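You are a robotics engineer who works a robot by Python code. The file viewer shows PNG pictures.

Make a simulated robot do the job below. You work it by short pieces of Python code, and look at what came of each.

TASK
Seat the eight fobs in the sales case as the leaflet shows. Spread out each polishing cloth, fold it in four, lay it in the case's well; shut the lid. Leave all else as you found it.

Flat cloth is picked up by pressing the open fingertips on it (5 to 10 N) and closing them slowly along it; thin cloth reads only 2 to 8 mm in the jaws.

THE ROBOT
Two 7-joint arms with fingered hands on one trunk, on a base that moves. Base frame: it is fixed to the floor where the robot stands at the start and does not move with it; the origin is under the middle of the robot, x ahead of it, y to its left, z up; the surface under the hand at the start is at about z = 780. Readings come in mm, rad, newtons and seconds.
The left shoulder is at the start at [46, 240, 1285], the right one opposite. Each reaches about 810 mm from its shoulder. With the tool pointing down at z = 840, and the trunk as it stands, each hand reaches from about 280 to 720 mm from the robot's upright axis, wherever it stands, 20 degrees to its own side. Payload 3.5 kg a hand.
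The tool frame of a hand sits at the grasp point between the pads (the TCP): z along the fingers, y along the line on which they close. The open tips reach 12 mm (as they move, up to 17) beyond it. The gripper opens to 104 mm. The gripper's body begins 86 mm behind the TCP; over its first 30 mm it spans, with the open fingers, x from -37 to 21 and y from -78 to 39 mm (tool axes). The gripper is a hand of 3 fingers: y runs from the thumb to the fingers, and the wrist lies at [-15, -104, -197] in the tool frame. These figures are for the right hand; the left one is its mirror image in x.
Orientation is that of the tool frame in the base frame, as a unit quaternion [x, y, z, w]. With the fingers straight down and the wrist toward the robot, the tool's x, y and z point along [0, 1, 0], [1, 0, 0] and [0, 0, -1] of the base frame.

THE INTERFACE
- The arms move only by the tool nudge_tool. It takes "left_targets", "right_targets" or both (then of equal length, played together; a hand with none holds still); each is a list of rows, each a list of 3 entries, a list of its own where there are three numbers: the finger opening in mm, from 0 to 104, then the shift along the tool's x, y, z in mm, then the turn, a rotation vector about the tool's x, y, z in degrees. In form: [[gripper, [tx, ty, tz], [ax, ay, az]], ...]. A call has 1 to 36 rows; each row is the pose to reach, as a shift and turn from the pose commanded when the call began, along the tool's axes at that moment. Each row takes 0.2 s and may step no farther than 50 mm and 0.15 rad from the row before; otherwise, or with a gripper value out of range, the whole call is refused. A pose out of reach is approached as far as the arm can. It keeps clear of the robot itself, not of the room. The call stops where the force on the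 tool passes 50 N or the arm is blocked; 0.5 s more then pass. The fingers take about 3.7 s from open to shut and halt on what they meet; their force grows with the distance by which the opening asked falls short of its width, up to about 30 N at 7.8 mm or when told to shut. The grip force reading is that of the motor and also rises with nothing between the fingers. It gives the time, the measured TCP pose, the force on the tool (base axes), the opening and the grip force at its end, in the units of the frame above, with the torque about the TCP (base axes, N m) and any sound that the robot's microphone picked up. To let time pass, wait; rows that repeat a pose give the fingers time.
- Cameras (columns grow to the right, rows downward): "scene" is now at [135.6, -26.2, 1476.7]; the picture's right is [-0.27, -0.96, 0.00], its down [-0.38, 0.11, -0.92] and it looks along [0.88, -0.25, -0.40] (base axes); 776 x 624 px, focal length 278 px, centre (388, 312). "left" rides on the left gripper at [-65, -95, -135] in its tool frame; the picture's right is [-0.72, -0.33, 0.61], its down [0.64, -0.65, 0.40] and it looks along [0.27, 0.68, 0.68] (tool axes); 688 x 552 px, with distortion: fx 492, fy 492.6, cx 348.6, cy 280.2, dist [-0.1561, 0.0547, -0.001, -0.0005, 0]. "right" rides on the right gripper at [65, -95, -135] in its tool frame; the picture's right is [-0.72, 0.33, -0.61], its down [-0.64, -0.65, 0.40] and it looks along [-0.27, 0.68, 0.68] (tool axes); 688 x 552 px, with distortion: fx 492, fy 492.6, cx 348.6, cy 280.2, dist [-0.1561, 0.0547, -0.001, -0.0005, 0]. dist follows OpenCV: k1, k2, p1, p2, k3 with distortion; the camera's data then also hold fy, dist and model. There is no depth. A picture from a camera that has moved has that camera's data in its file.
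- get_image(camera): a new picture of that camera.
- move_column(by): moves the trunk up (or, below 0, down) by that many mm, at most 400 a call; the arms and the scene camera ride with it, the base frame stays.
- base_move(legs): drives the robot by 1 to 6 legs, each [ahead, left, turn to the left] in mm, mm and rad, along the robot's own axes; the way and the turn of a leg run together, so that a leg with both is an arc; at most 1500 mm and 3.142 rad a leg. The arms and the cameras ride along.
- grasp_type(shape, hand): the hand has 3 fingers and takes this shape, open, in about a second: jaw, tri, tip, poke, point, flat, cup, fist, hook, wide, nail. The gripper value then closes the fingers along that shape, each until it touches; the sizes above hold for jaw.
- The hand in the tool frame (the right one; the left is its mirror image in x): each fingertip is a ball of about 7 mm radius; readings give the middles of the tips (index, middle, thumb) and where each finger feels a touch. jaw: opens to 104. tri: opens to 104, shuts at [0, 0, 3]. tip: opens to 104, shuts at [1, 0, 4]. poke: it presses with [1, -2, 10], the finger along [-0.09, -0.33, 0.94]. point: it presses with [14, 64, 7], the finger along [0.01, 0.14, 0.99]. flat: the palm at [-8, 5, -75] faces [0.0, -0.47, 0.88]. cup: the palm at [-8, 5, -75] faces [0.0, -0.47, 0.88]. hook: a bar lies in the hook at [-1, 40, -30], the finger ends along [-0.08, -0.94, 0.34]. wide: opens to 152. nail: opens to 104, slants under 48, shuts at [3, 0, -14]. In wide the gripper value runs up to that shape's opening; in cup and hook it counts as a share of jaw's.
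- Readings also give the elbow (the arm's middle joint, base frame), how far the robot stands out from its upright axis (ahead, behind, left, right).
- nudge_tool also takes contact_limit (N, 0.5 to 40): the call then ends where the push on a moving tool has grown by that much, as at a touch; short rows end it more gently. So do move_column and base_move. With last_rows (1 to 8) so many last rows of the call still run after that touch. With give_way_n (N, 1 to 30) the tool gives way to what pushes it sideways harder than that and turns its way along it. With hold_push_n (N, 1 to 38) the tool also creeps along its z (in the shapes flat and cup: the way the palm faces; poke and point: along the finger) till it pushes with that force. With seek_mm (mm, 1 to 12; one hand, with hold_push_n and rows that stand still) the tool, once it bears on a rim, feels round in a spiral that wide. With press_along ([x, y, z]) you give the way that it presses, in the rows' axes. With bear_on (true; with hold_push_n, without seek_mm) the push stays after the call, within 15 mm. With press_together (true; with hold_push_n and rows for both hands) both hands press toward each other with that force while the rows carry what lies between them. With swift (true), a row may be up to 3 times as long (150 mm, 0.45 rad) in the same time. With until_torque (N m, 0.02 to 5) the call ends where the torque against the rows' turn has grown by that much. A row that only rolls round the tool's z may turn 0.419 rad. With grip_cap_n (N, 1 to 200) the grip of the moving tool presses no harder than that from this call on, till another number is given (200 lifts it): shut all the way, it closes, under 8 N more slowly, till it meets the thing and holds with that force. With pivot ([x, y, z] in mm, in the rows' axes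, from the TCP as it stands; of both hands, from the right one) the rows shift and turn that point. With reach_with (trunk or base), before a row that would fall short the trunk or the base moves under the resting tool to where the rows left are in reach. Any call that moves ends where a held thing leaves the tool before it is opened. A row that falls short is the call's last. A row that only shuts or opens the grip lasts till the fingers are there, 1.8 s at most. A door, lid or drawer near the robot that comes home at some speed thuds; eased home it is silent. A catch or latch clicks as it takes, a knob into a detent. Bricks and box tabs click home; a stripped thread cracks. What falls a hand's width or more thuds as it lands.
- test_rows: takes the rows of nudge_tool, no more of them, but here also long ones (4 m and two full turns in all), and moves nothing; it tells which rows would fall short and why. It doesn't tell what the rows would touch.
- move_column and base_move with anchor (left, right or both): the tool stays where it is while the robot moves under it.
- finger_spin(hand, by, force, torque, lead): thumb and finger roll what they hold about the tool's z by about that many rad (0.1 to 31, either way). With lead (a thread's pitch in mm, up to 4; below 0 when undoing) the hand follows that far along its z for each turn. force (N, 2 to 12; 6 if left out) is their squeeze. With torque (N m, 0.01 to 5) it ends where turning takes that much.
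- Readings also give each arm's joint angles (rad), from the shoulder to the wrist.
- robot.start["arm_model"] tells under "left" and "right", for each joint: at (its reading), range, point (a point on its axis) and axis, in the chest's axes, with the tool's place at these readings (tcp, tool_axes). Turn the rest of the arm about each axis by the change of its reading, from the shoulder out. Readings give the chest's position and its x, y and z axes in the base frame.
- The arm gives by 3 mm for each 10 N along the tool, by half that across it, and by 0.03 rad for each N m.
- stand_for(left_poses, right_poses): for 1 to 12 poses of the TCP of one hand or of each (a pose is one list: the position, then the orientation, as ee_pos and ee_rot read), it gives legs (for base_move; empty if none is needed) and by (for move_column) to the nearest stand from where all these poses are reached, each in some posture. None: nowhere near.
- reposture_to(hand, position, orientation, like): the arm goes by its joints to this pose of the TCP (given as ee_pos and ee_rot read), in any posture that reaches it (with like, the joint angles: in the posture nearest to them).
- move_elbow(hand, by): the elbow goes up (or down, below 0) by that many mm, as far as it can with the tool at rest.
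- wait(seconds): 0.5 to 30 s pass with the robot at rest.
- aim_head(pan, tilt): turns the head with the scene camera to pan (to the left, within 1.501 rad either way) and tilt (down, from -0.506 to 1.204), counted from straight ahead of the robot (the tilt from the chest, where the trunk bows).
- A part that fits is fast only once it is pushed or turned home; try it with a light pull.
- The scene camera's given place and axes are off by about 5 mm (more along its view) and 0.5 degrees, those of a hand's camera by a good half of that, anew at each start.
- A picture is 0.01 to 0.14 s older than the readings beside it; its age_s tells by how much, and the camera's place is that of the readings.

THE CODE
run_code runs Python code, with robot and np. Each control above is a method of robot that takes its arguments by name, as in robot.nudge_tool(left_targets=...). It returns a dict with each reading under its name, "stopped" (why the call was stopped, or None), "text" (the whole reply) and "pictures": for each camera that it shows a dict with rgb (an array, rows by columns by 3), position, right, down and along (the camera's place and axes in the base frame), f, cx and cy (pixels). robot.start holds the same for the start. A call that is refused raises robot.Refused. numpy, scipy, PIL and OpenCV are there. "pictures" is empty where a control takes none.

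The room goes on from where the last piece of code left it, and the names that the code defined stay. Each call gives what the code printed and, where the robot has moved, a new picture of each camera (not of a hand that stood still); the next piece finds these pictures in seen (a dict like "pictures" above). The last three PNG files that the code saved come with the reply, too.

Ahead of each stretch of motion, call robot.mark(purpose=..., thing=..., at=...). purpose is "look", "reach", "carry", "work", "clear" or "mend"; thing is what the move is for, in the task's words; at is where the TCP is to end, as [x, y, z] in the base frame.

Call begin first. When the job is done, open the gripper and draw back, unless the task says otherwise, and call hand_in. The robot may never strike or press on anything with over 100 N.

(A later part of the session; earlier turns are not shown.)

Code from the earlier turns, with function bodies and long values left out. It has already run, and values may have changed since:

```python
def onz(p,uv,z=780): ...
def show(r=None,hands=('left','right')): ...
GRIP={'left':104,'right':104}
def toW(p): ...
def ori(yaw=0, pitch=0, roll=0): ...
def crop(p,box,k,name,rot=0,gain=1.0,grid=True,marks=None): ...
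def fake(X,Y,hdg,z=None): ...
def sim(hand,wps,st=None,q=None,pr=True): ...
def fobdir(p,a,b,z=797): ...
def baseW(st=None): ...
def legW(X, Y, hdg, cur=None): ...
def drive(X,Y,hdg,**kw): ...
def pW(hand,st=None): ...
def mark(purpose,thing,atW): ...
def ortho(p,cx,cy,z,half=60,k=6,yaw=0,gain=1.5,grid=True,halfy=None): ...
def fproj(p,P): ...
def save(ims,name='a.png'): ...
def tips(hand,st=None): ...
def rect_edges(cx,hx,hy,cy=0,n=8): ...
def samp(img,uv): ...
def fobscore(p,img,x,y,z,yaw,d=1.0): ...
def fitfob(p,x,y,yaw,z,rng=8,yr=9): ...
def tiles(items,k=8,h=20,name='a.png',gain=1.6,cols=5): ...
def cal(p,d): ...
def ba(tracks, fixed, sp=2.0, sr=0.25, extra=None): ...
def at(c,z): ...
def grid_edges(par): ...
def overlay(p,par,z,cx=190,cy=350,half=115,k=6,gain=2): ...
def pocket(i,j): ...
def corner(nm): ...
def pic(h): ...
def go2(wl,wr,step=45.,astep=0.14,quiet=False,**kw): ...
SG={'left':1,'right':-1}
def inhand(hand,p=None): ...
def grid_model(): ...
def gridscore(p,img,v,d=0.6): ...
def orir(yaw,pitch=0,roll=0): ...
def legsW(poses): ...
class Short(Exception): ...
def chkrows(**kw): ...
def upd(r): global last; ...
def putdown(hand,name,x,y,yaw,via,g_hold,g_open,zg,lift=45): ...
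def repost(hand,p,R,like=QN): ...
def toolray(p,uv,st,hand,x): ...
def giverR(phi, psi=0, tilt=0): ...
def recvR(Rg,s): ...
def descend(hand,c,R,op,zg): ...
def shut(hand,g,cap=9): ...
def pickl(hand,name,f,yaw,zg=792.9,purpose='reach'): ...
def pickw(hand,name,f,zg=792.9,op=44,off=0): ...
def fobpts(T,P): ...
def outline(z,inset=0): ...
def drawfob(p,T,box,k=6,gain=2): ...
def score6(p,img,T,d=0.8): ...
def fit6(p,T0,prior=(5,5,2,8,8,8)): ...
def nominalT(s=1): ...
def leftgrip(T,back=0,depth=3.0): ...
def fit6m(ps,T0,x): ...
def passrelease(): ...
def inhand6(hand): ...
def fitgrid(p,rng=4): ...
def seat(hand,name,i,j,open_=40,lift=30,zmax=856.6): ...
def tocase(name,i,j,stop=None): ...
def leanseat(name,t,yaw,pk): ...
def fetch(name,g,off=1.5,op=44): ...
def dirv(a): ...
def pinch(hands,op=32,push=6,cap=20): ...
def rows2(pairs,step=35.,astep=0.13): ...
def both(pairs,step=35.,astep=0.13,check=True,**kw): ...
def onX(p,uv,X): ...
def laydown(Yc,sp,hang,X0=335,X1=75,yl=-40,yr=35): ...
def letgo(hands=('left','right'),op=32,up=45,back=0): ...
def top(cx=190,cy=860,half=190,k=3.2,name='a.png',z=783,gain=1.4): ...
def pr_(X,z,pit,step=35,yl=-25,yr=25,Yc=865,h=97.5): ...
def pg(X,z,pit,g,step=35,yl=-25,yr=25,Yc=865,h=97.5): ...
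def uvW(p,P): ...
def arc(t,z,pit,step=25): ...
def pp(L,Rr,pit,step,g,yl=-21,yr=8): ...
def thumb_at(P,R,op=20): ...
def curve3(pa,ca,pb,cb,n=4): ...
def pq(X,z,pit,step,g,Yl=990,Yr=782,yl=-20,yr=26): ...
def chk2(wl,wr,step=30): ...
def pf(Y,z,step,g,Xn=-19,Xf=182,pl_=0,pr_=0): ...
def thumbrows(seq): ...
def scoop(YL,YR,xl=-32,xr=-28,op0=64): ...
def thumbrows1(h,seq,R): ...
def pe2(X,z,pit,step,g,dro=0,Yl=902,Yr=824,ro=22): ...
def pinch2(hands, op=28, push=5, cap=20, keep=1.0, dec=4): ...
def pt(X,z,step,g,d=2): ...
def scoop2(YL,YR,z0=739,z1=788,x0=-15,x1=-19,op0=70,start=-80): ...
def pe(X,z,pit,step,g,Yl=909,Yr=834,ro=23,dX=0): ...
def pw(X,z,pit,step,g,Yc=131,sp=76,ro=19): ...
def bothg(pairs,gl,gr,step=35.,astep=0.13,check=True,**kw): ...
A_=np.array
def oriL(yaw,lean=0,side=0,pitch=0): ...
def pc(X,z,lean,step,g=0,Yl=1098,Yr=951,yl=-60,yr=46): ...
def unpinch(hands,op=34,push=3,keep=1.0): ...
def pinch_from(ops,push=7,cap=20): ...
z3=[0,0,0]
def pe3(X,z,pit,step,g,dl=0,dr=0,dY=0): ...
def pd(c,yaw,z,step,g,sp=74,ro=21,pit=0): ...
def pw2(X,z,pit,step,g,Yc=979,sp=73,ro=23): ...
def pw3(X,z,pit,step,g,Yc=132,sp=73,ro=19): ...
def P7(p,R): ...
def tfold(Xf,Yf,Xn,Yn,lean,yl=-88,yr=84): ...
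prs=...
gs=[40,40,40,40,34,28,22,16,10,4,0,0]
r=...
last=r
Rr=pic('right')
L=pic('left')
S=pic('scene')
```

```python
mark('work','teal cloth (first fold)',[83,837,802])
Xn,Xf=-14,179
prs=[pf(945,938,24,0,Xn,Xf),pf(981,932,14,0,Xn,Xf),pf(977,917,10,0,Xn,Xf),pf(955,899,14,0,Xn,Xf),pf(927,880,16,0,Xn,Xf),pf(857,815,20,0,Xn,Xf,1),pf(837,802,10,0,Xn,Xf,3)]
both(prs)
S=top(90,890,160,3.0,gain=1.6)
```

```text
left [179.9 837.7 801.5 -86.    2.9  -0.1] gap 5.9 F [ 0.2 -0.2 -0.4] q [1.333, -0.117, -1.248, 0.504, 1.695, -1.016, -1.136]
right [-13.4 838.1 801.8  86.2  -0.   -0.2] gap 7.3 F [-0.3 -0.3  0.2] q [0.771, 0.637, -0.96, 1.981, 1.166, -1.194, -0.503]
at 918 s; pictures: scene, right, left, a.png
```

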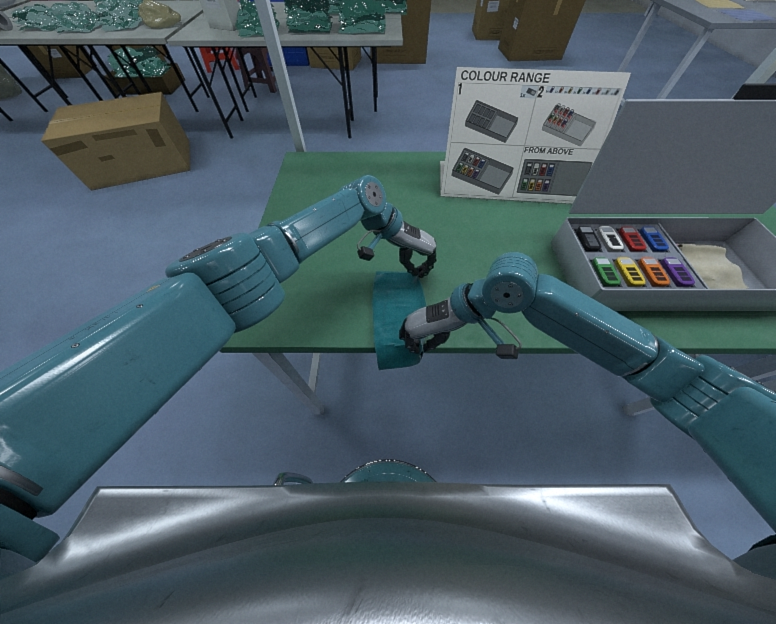

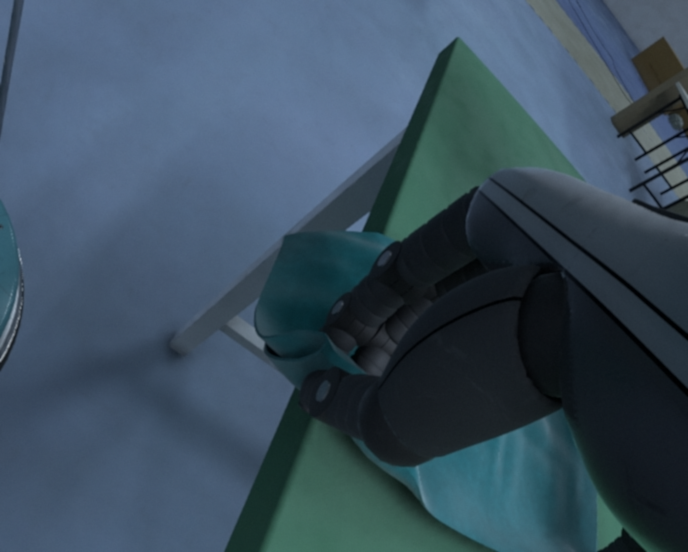

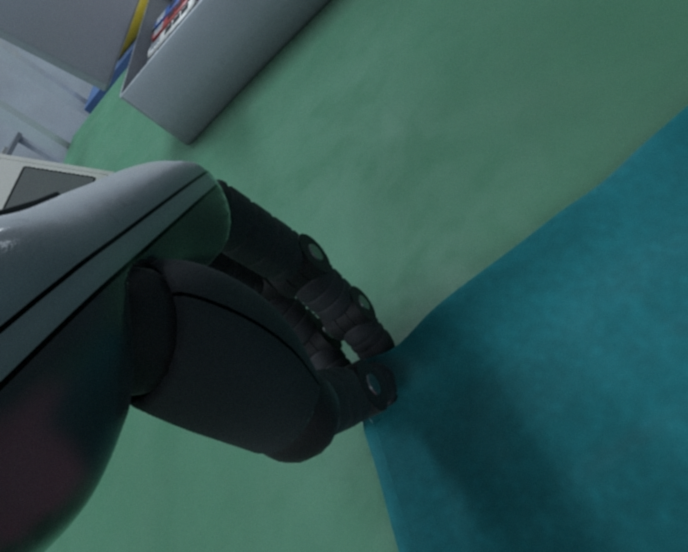

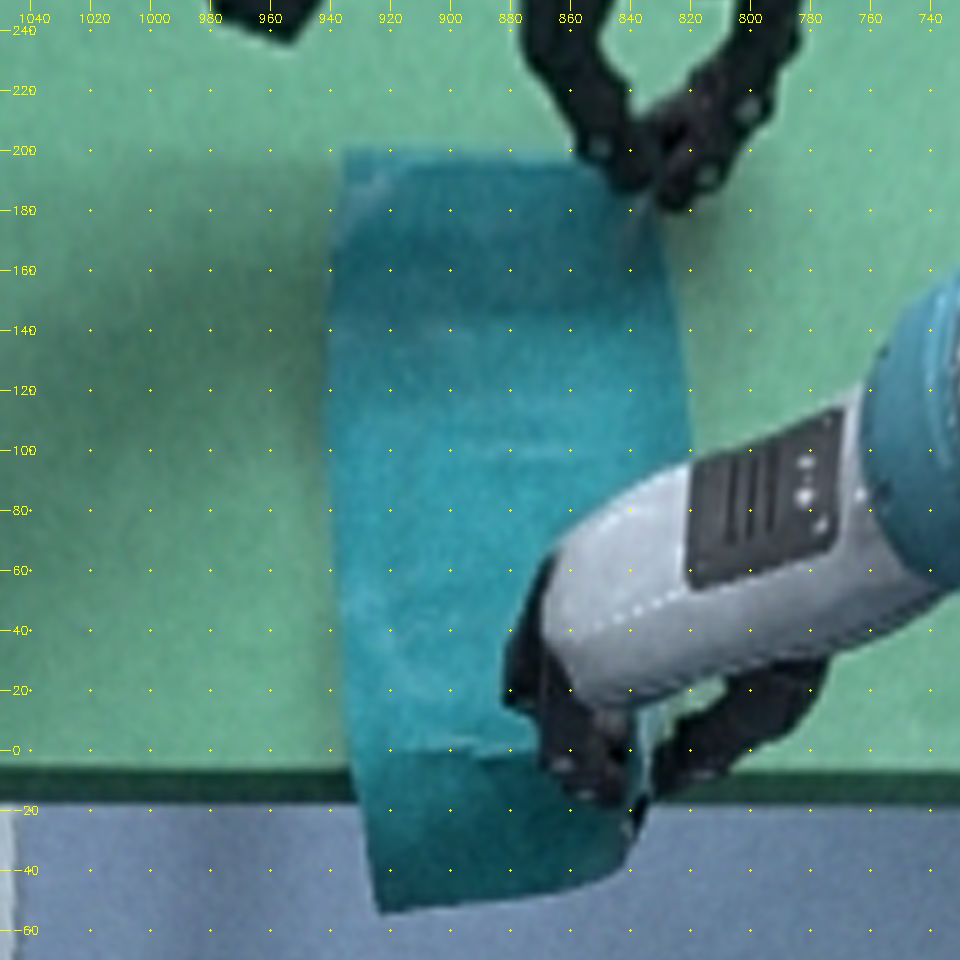

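```python
prs=[pf(834,802,6,0,-7,186,6),pf(832,802,10,16,-7,186,7),pf(826,803,10,22,-7,185,10),pf(819,812,10,24,-7,183,12),pf(822,850,20,30,-10,172,10),
 (A_([120,935,905.]),ori(-45,18,-10),A_([10,820,895.]),ori(45,14,8),30,50)]
mark('clear','teal cloth',[60,880,900])
both(prs)
S=top(90,880,160,3.0,gain=1.6)
```

```text
left [119.5 934.3 905.  -44.8  18.2 -10.4] gap 49.0 F [ 1.  -0.6 -0.4] q [1.431, 0.719, -1.555, 1.873, 0.948, -0.522, 0.635]
right [ 10.7 819.6 895.9  44.8  13.8   8.3] gap 47.6 F [-0.2 -1.   1.1] q [0.576, 0.773, -0.66, 2.325, 0.846, -1.086, 0.311]
at 921 s; pictures: scene, right, left, a.png
```

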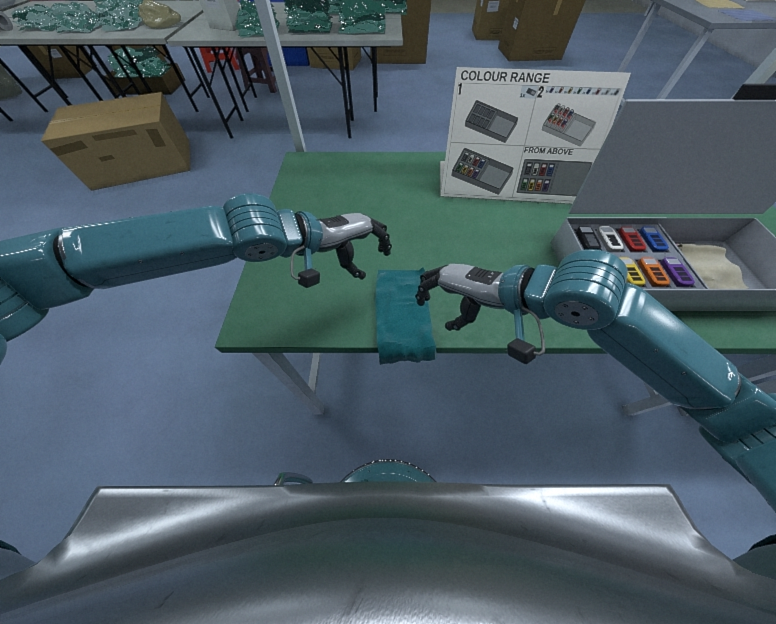

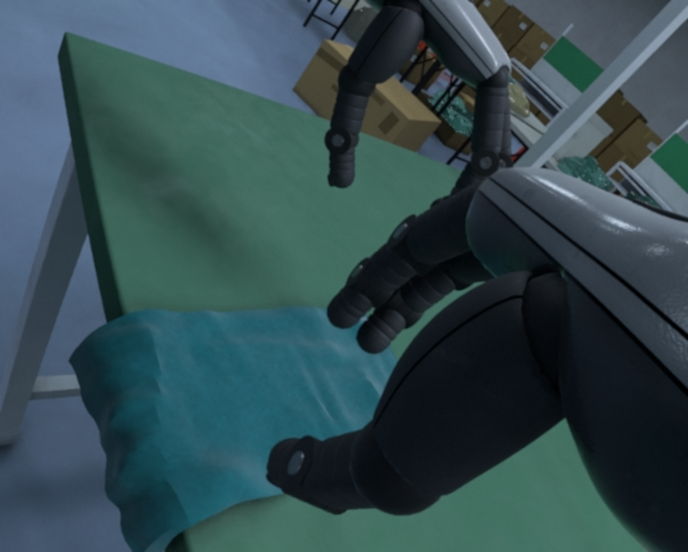

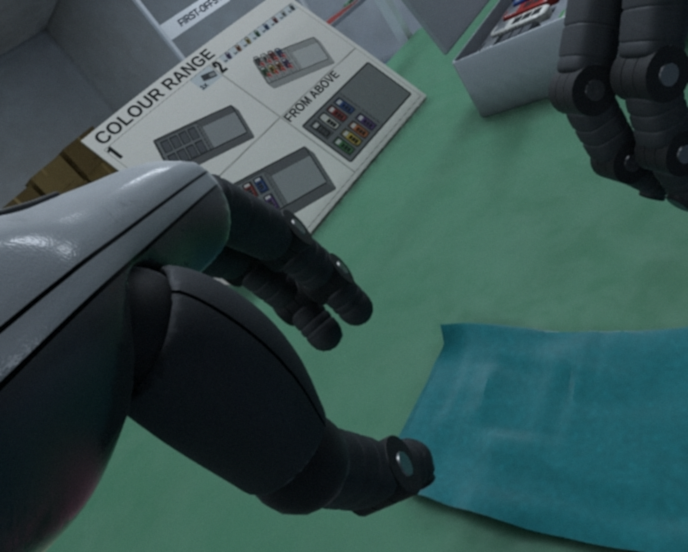

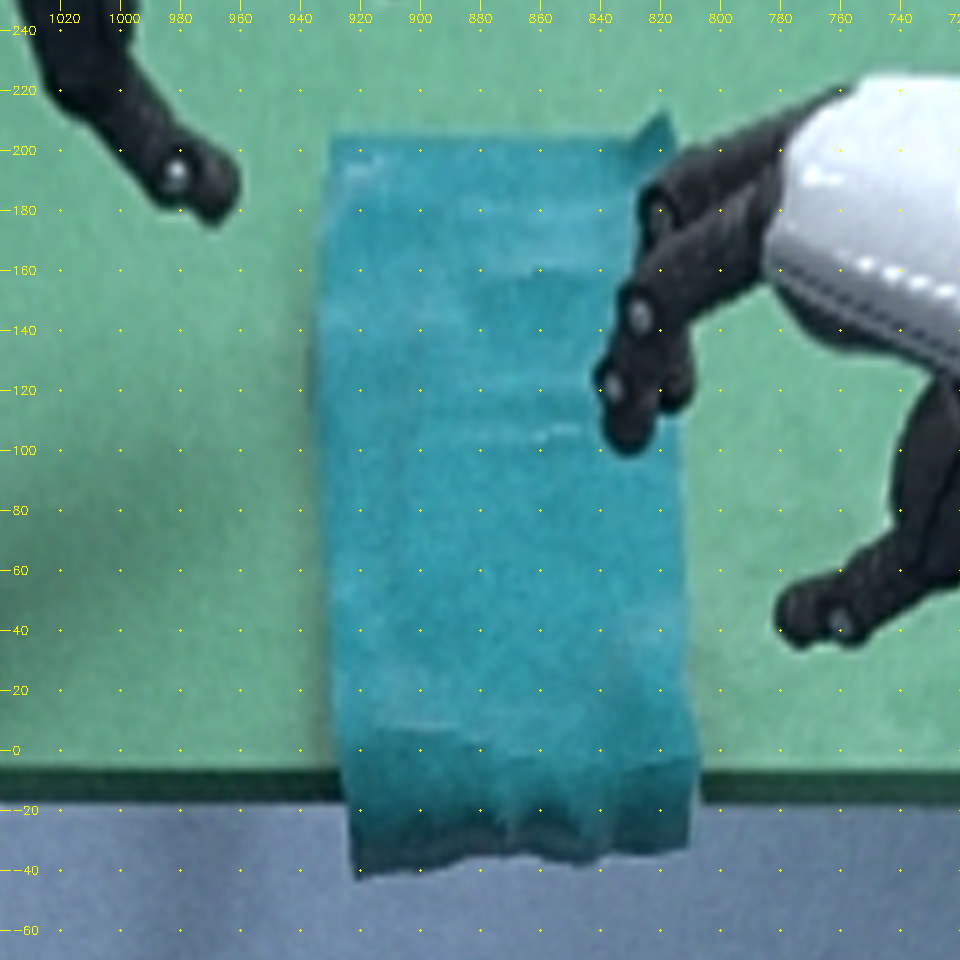

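```python
mark('reach','near end of the teal cloth',[-78,867,790])
drive(-520,868,0);print(pW('left'),pW('right'))
prs=[(A_([-50,910,860.]),ori(-12,40,-20),A_([-80,815,850.]),ori(14,38,18),30,66),pe(-78,788,56,22,70,904,830)]
both(prs)
L=pic('left');Rr=pic('right');S=pic('scene')
crop(L,(250,200,620,520),2,'a.png',gain=2.2);crop(Rr,(70,200,440,520),2,'b.png',gain=2.2)
```

```text
t 922.7 stopped None | base [1831.6, -372.1, -2.86] chest [1771.9, -388.9, 1166.7]
base W [-520.   871.2   -0.2]
[  8.5 896.9 905.1 -45.   18.3 -10.2] [-101.2  781.7  895.    44.7   13.7    8.2]
left [-78.5 903.6 788.1   0.4  55.9 -23.4] gap 70.0 F [ 1.2 -1.5  0.1] q [0.075, 0.405, -0.915, 1.77, -1.777, -0.668, 2.203]
right [-78.7 830.  788.1  -0.2  56.1  23.2] gap 69.6 F [-0.7 -2.1  1.3] q [0.0, 0.365, -0.805, 1.775, -1.887, -0.578, 2.26]
at 926 s; pictures: scene, right, left, a.png, b.png
```

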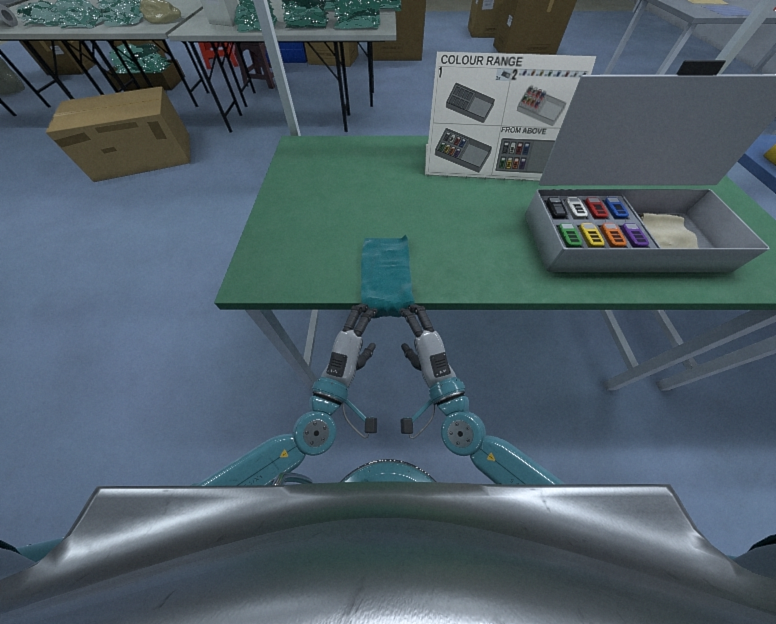

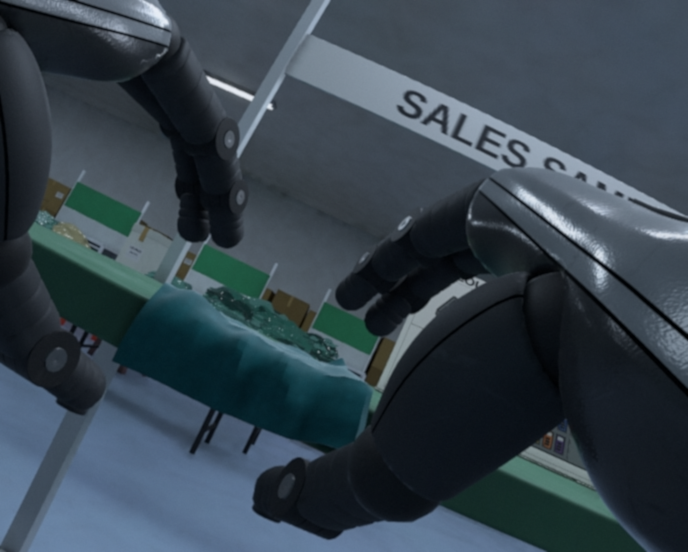

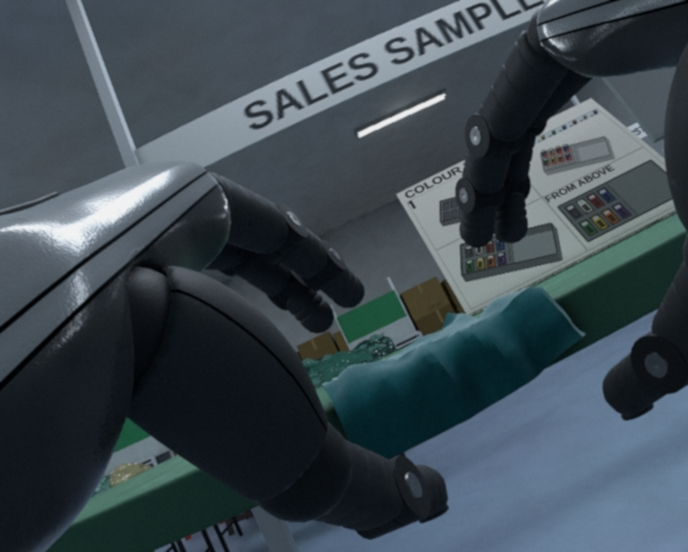

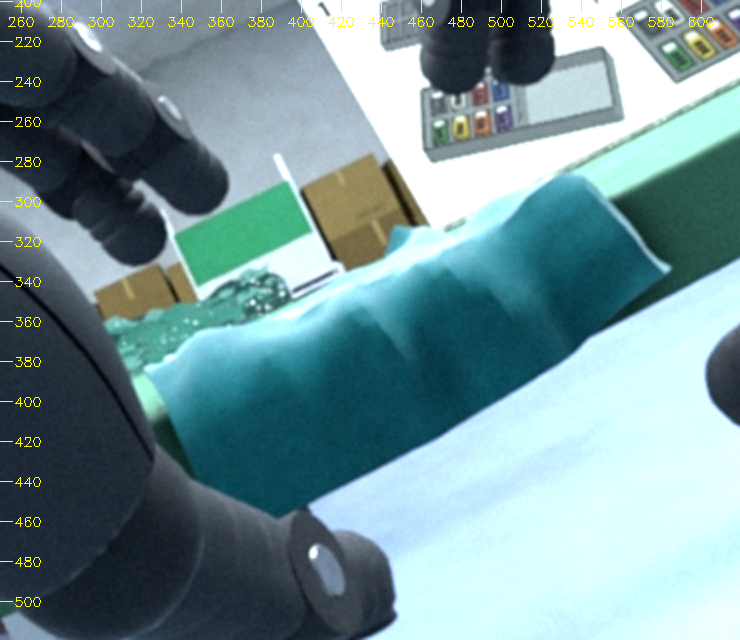

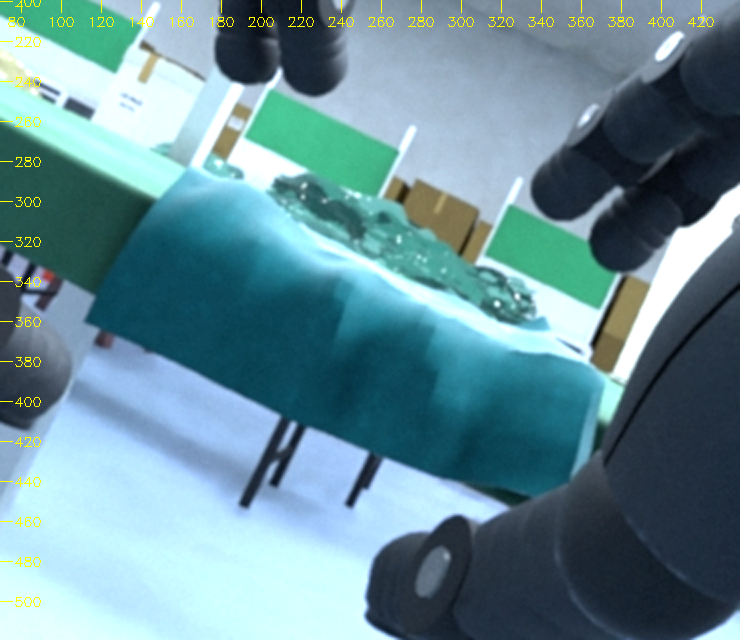

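```python
crop(S,(345,285,430,335),10,'a.png',gain=2.0)
for X in (-20,-27,-35): print(X,onX(Rr,[(113,360),(200,403),(300,440)],X).round(),onX(L,[(584,334),(545,368),(410,450)],X).round())
print('slab bottom',onX(Rr,[(60,322),(105,345)],-6.5).round(),onX(L,[(600,338)],-6.5).round())
crop(Rr,(90,260,250,430),5,'b.png',gain=3.0);crop(L,(480,270,610,400),6,'c.png',gain=3.0)
```

```text
-20 [[-20. 926. 747.]
 [-20. 879. 748.]
 [-20. 828. 754.]] [[-20. 803. 758.]
 [-20. 828. 753.]
 [-20. 902. 746.]]
-27 [[-27. 924. 749.]
 [-27. 877. 750.]
 [-27. 829. 755.]] [[-27. 806. 759.]
 [-27. 830. 754.]
 [-27. 902. 748.]]
-35 [[-35. 921. 750.]
 [-35. 876. 751.]
 [-35. 829. 756.]] [[-35. 809. 761.]
 [-35. 832. 755.]
 [-35. 901. 749.]]
slab bottom [[ -6. 967. 749.]
 [ -6. 939. 749.]] [ -6. 791. 751.]
at 926 s; pictures: a.png, b.png, c.png
```

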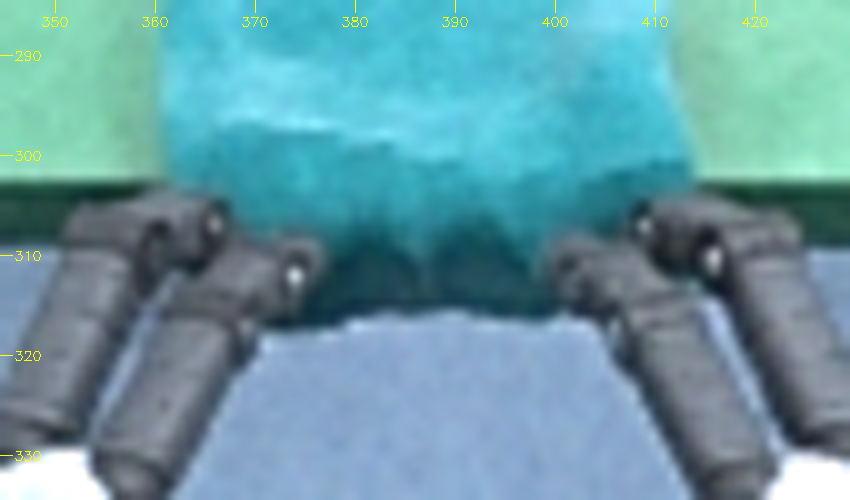

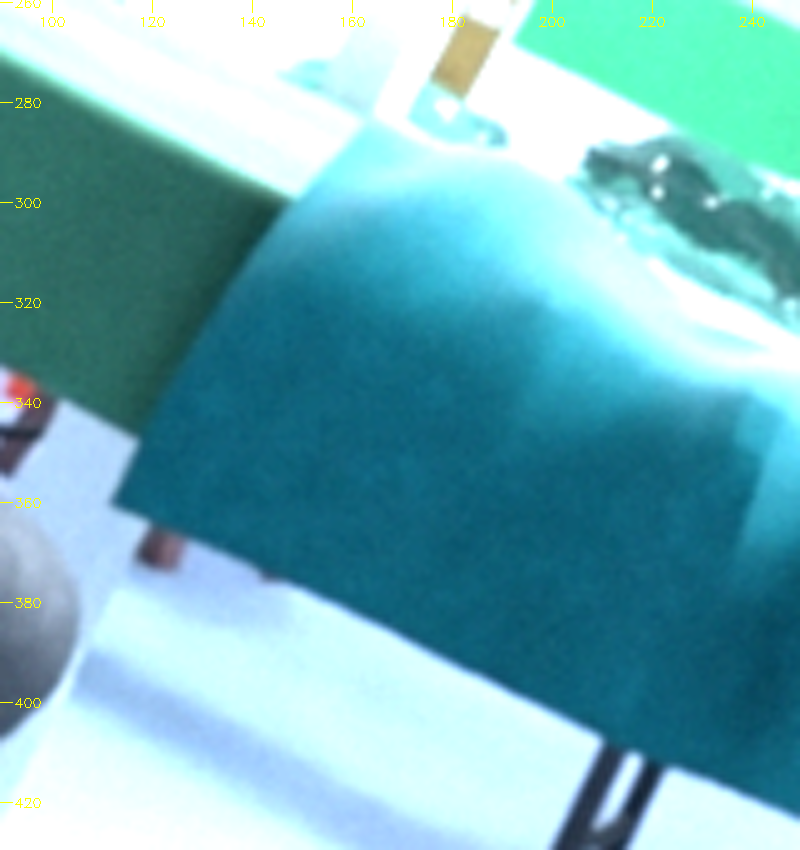

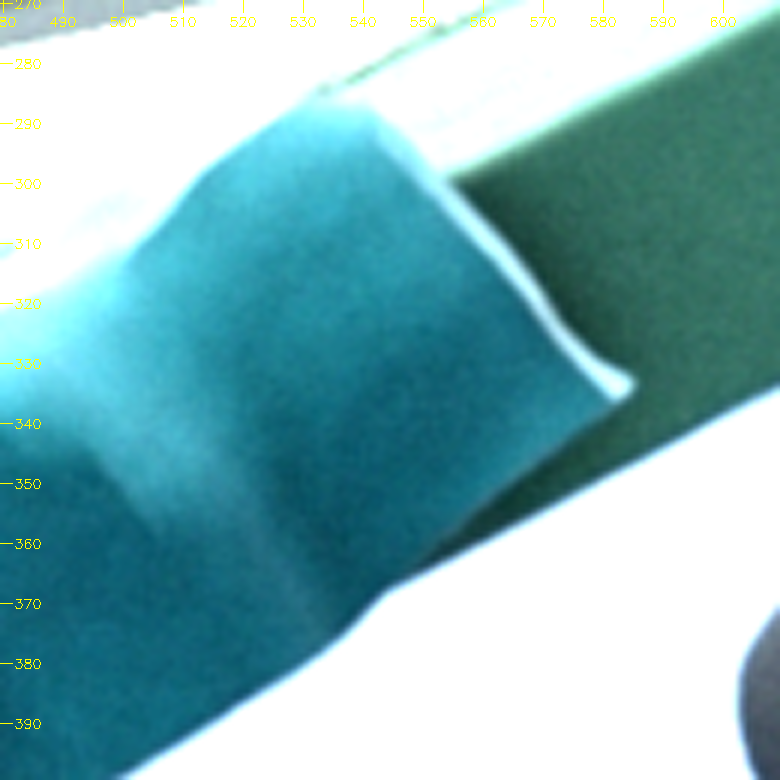

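```python
print(toW(onz(S,[(372,317.3),(390,315.5)],749)),toW(onz(S,[(340,309),(440,309)],750)))
r=scoop2(901,831,z0=734,x0=-14.5,x1=-19,start=-78)
print(len(r['left']),chkrows(left_targets=r['left'],right_targets=r['right']))
upd(robot.nudge_tool(left_targets=r['left'],right_targets=r['right'],grip_cap_n=20));GRIP['left']=GRIP['right']=0
for h in SG: print(h,pW(h),last[h+'_finger_gap'],last[h+'_grasp_force'],last[h+'_wrist_force'])
L=pic('left');Rr=pic('right');S=top(80,868,150,3.0,name='c.png',gain=1.6)
crop(L,(250,200,620,500),2,'a.png',gain=2.6);crop(Rr,(70,200,440,500),2,'b.png',gain=2.6)
```

```text
[[-25.1 904.3 749. ]
 [-20.2 861.9 749. ]] [[ -2.3 981.5 750. ]
 [ -2.9 742.2 750. ]]
21 ['every row is in reach']
left [-16.5 902.5 796.6  -0.6  55.9 -22.3] 0.0 20.1 [-1.0, 0.5, 0.3]
right [-16.7 829.9 796.4  -0.1  56.   23.2] 0.0 19.7 [-0.3, 2.0, 0.7]
at 931 s; pictures: scene, right, left, c.png, a.png, b.png
```

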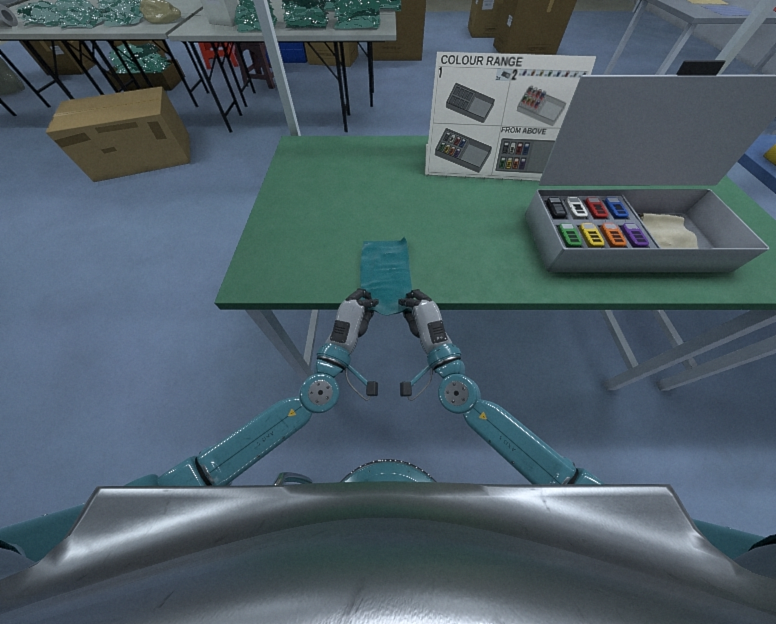

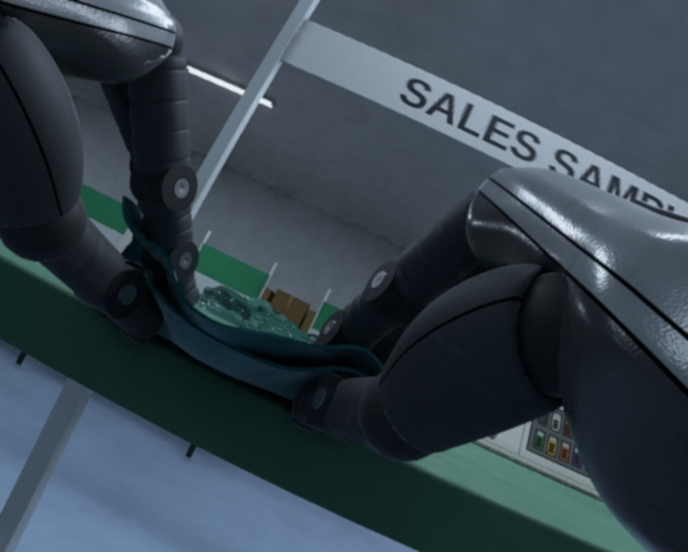

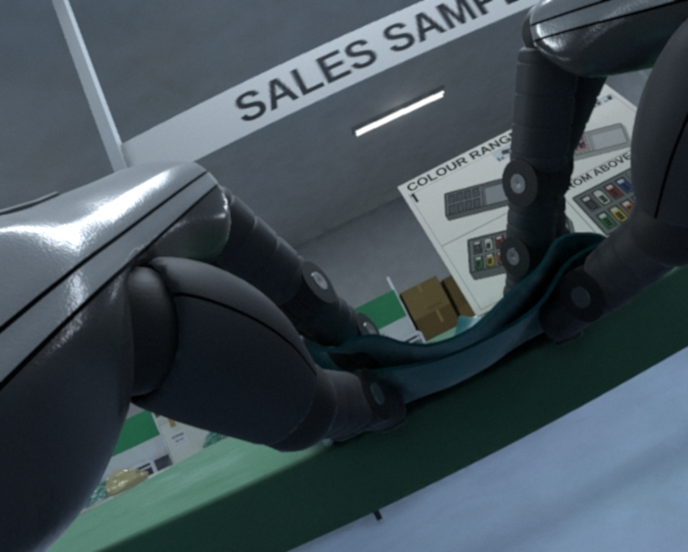

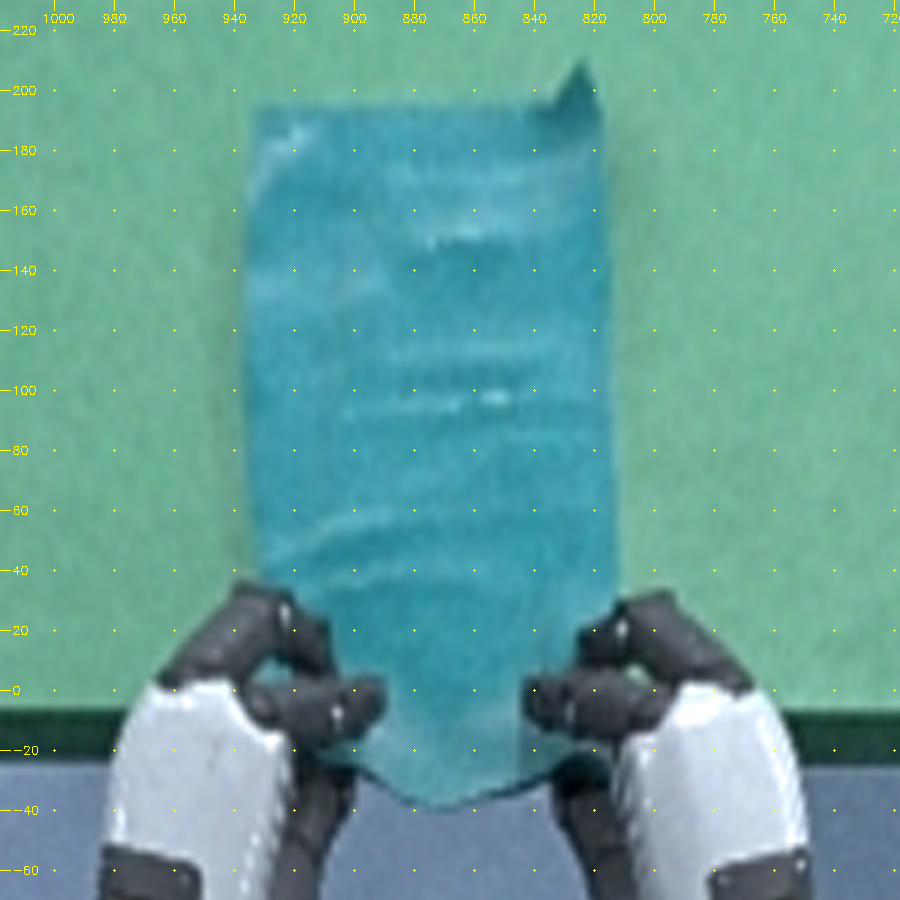

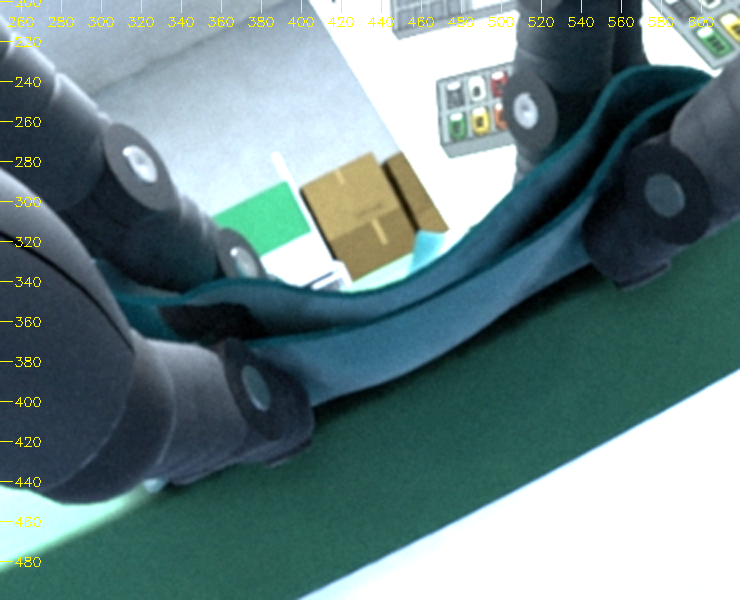

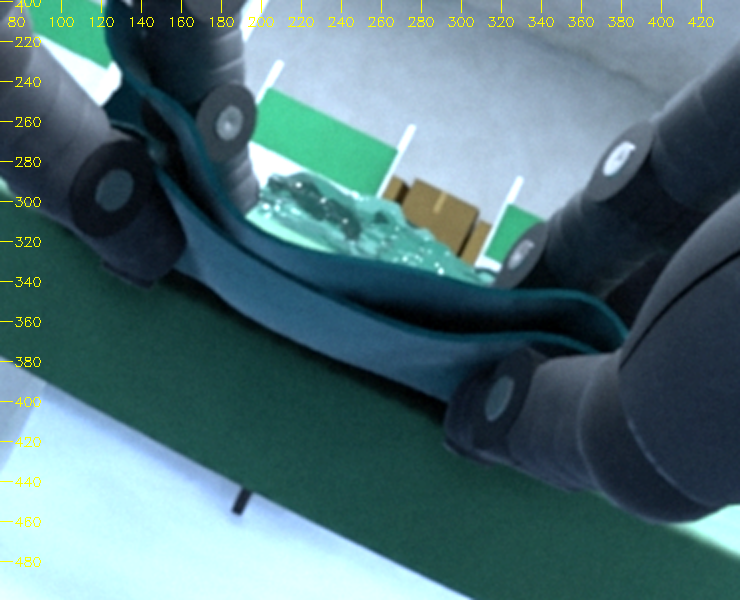

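```python
YL,YR=903,829.5
mark('work','teal cloth (second fold)',[163,875,809])
prs=[pe3(-17,807,54,12,0),pe3(2,840,40,16,0,dY=3),pe3(50,860,12,16,0,dY=6)]
both(prs,astep=0.1)
drive(-385,874,0,anchor='both');print(pW('left'),pW('right'))
S=top(90,874,140,3.2,gain=1.6)
```

```text
left [ 50.  909.  860.    0.2  12.5 -22.8] gap 0.0 F [ 0.7 -0.3 -0.2] q [0.766, 0.403, -0.855, 1.843, 0.234, -1.103, 1.096]
right [ 49.7 835.5 859.7  -0.1  11.8  22.7] gap 0.0 F [-1.  -1.5  1. ] q [0.745, 0.365, -0.817, 1.831, 0.232, -1.126, 1.049]
t 936.5 stopped None | base [1701.4, -411.5, -2.857] chest [1643.2, -429.1, 1167.2]
base W [-384.   872.5    0. ]
[ 49.6 908.  860.3  -0.2  12.2 -22.8] [ 50.4 834.8 859.6   0.1  11.9  22.7]
at 937 s; pictures: scene, right, left, a.png
```

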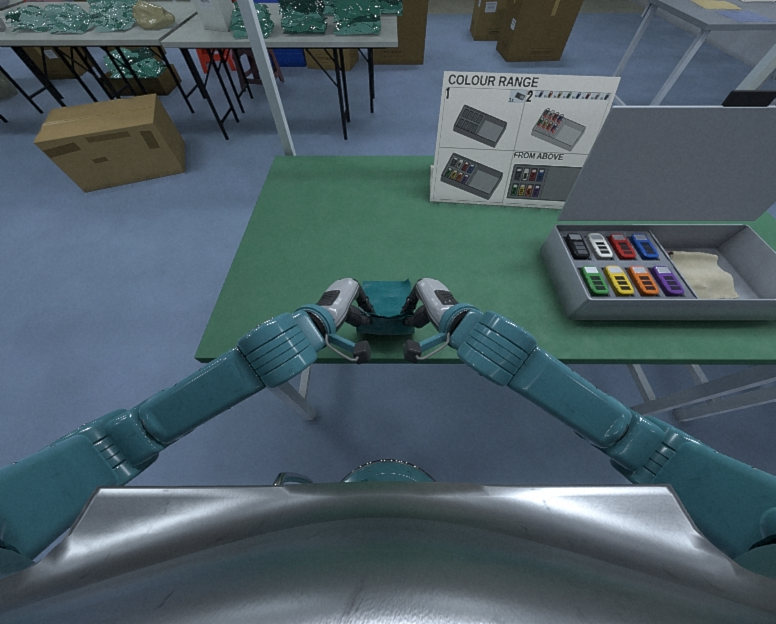

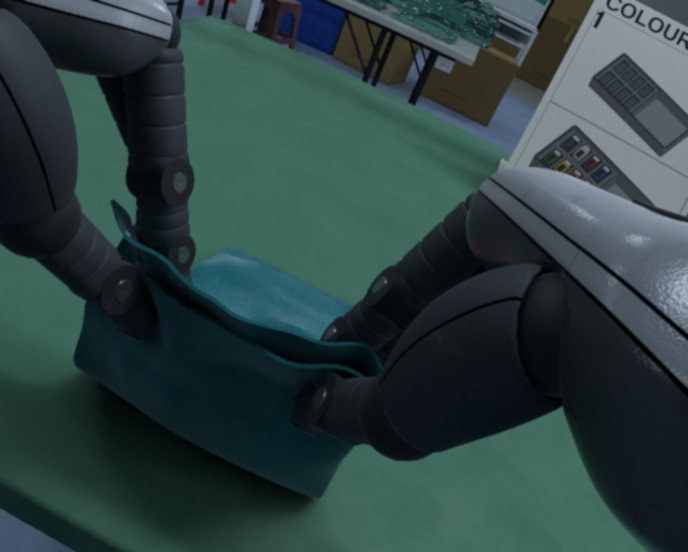

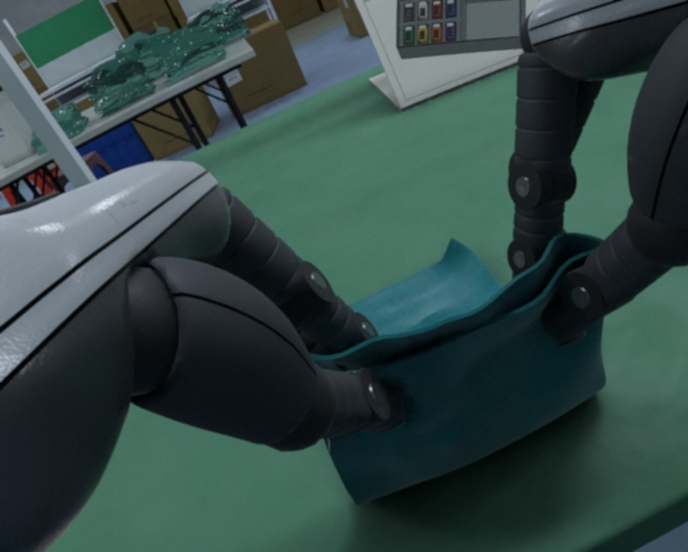

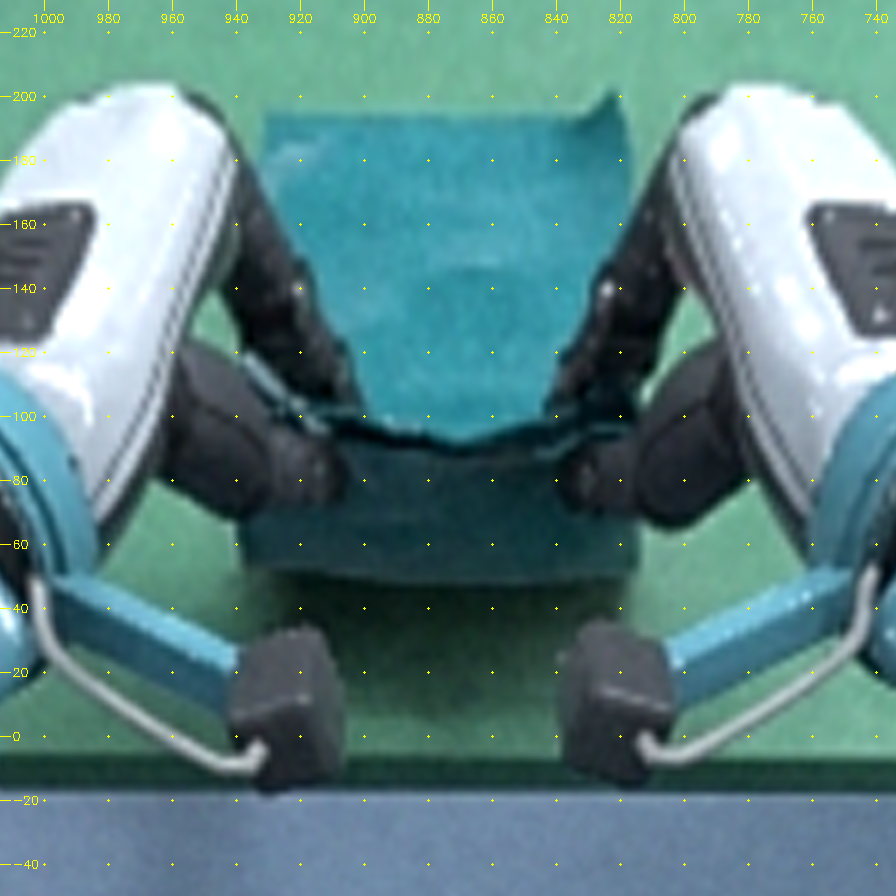

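```python
prs=[pe3(88,852,-8,16,0,dY=7),pe3(120,829,-22,14,0,dY=7),pe3(161,809,-25,12,0,dY=7)]
both(prs,astep=0.1)
S=top(120,874,120,3.8,gain=1.6,name='b.png');L=pic('left');crop(L,(250,180,688,552),2,'c.png',gain=2)
mark('clear','teal cloth',[170,874,850])
prs=[pe3(161,809,-25,12,16,dY=7),pe3(163,809,-25,12,16,dY=7),pe3(204,808.5,-22,10,16,dY=7),pe3(206,835,-16,15,20,dY=7),pe3(170,852,-3,20,26,dY=7)]
both(prs,astep=0.1)
S=top(140,874,120,3.8,gain=1.6)
```

```text
left [160.  909.9 808.5  -0.1 -25.  -23.1] gap 0.0 F [ 1.8 -0.1  0.2] q [0.918, 0.229, -0.752, 1.396, 0.749, -1.44, 0.908]
right [160.8 836.2 809.1  -0.1 -24.9  23. ] gap 0.0 F [-0.  -0.5  1.4] q [0.892, 0.199, -0.693, 1.396, 0.703, -1.47, 0.876]
left [170.  910.  852.5   0.1  -2.8 -22.8] gap 26.2 F [ 2.  -1.2 -0.1] q [0.831, 0.344, -0.798, 1.758, 0.483, -1.306, 1.026]
right [170.6 836.6 851.2  -0.1  -3.   22.9] gap 25.9 F [ 0.4 -0.9  1. ] q [0.792, 0.307, -0.74, 1.751, 0.457, -1.326, 0.976]
at 943 s; pictures: scene, right, left, b.png, c.png, a.png
```

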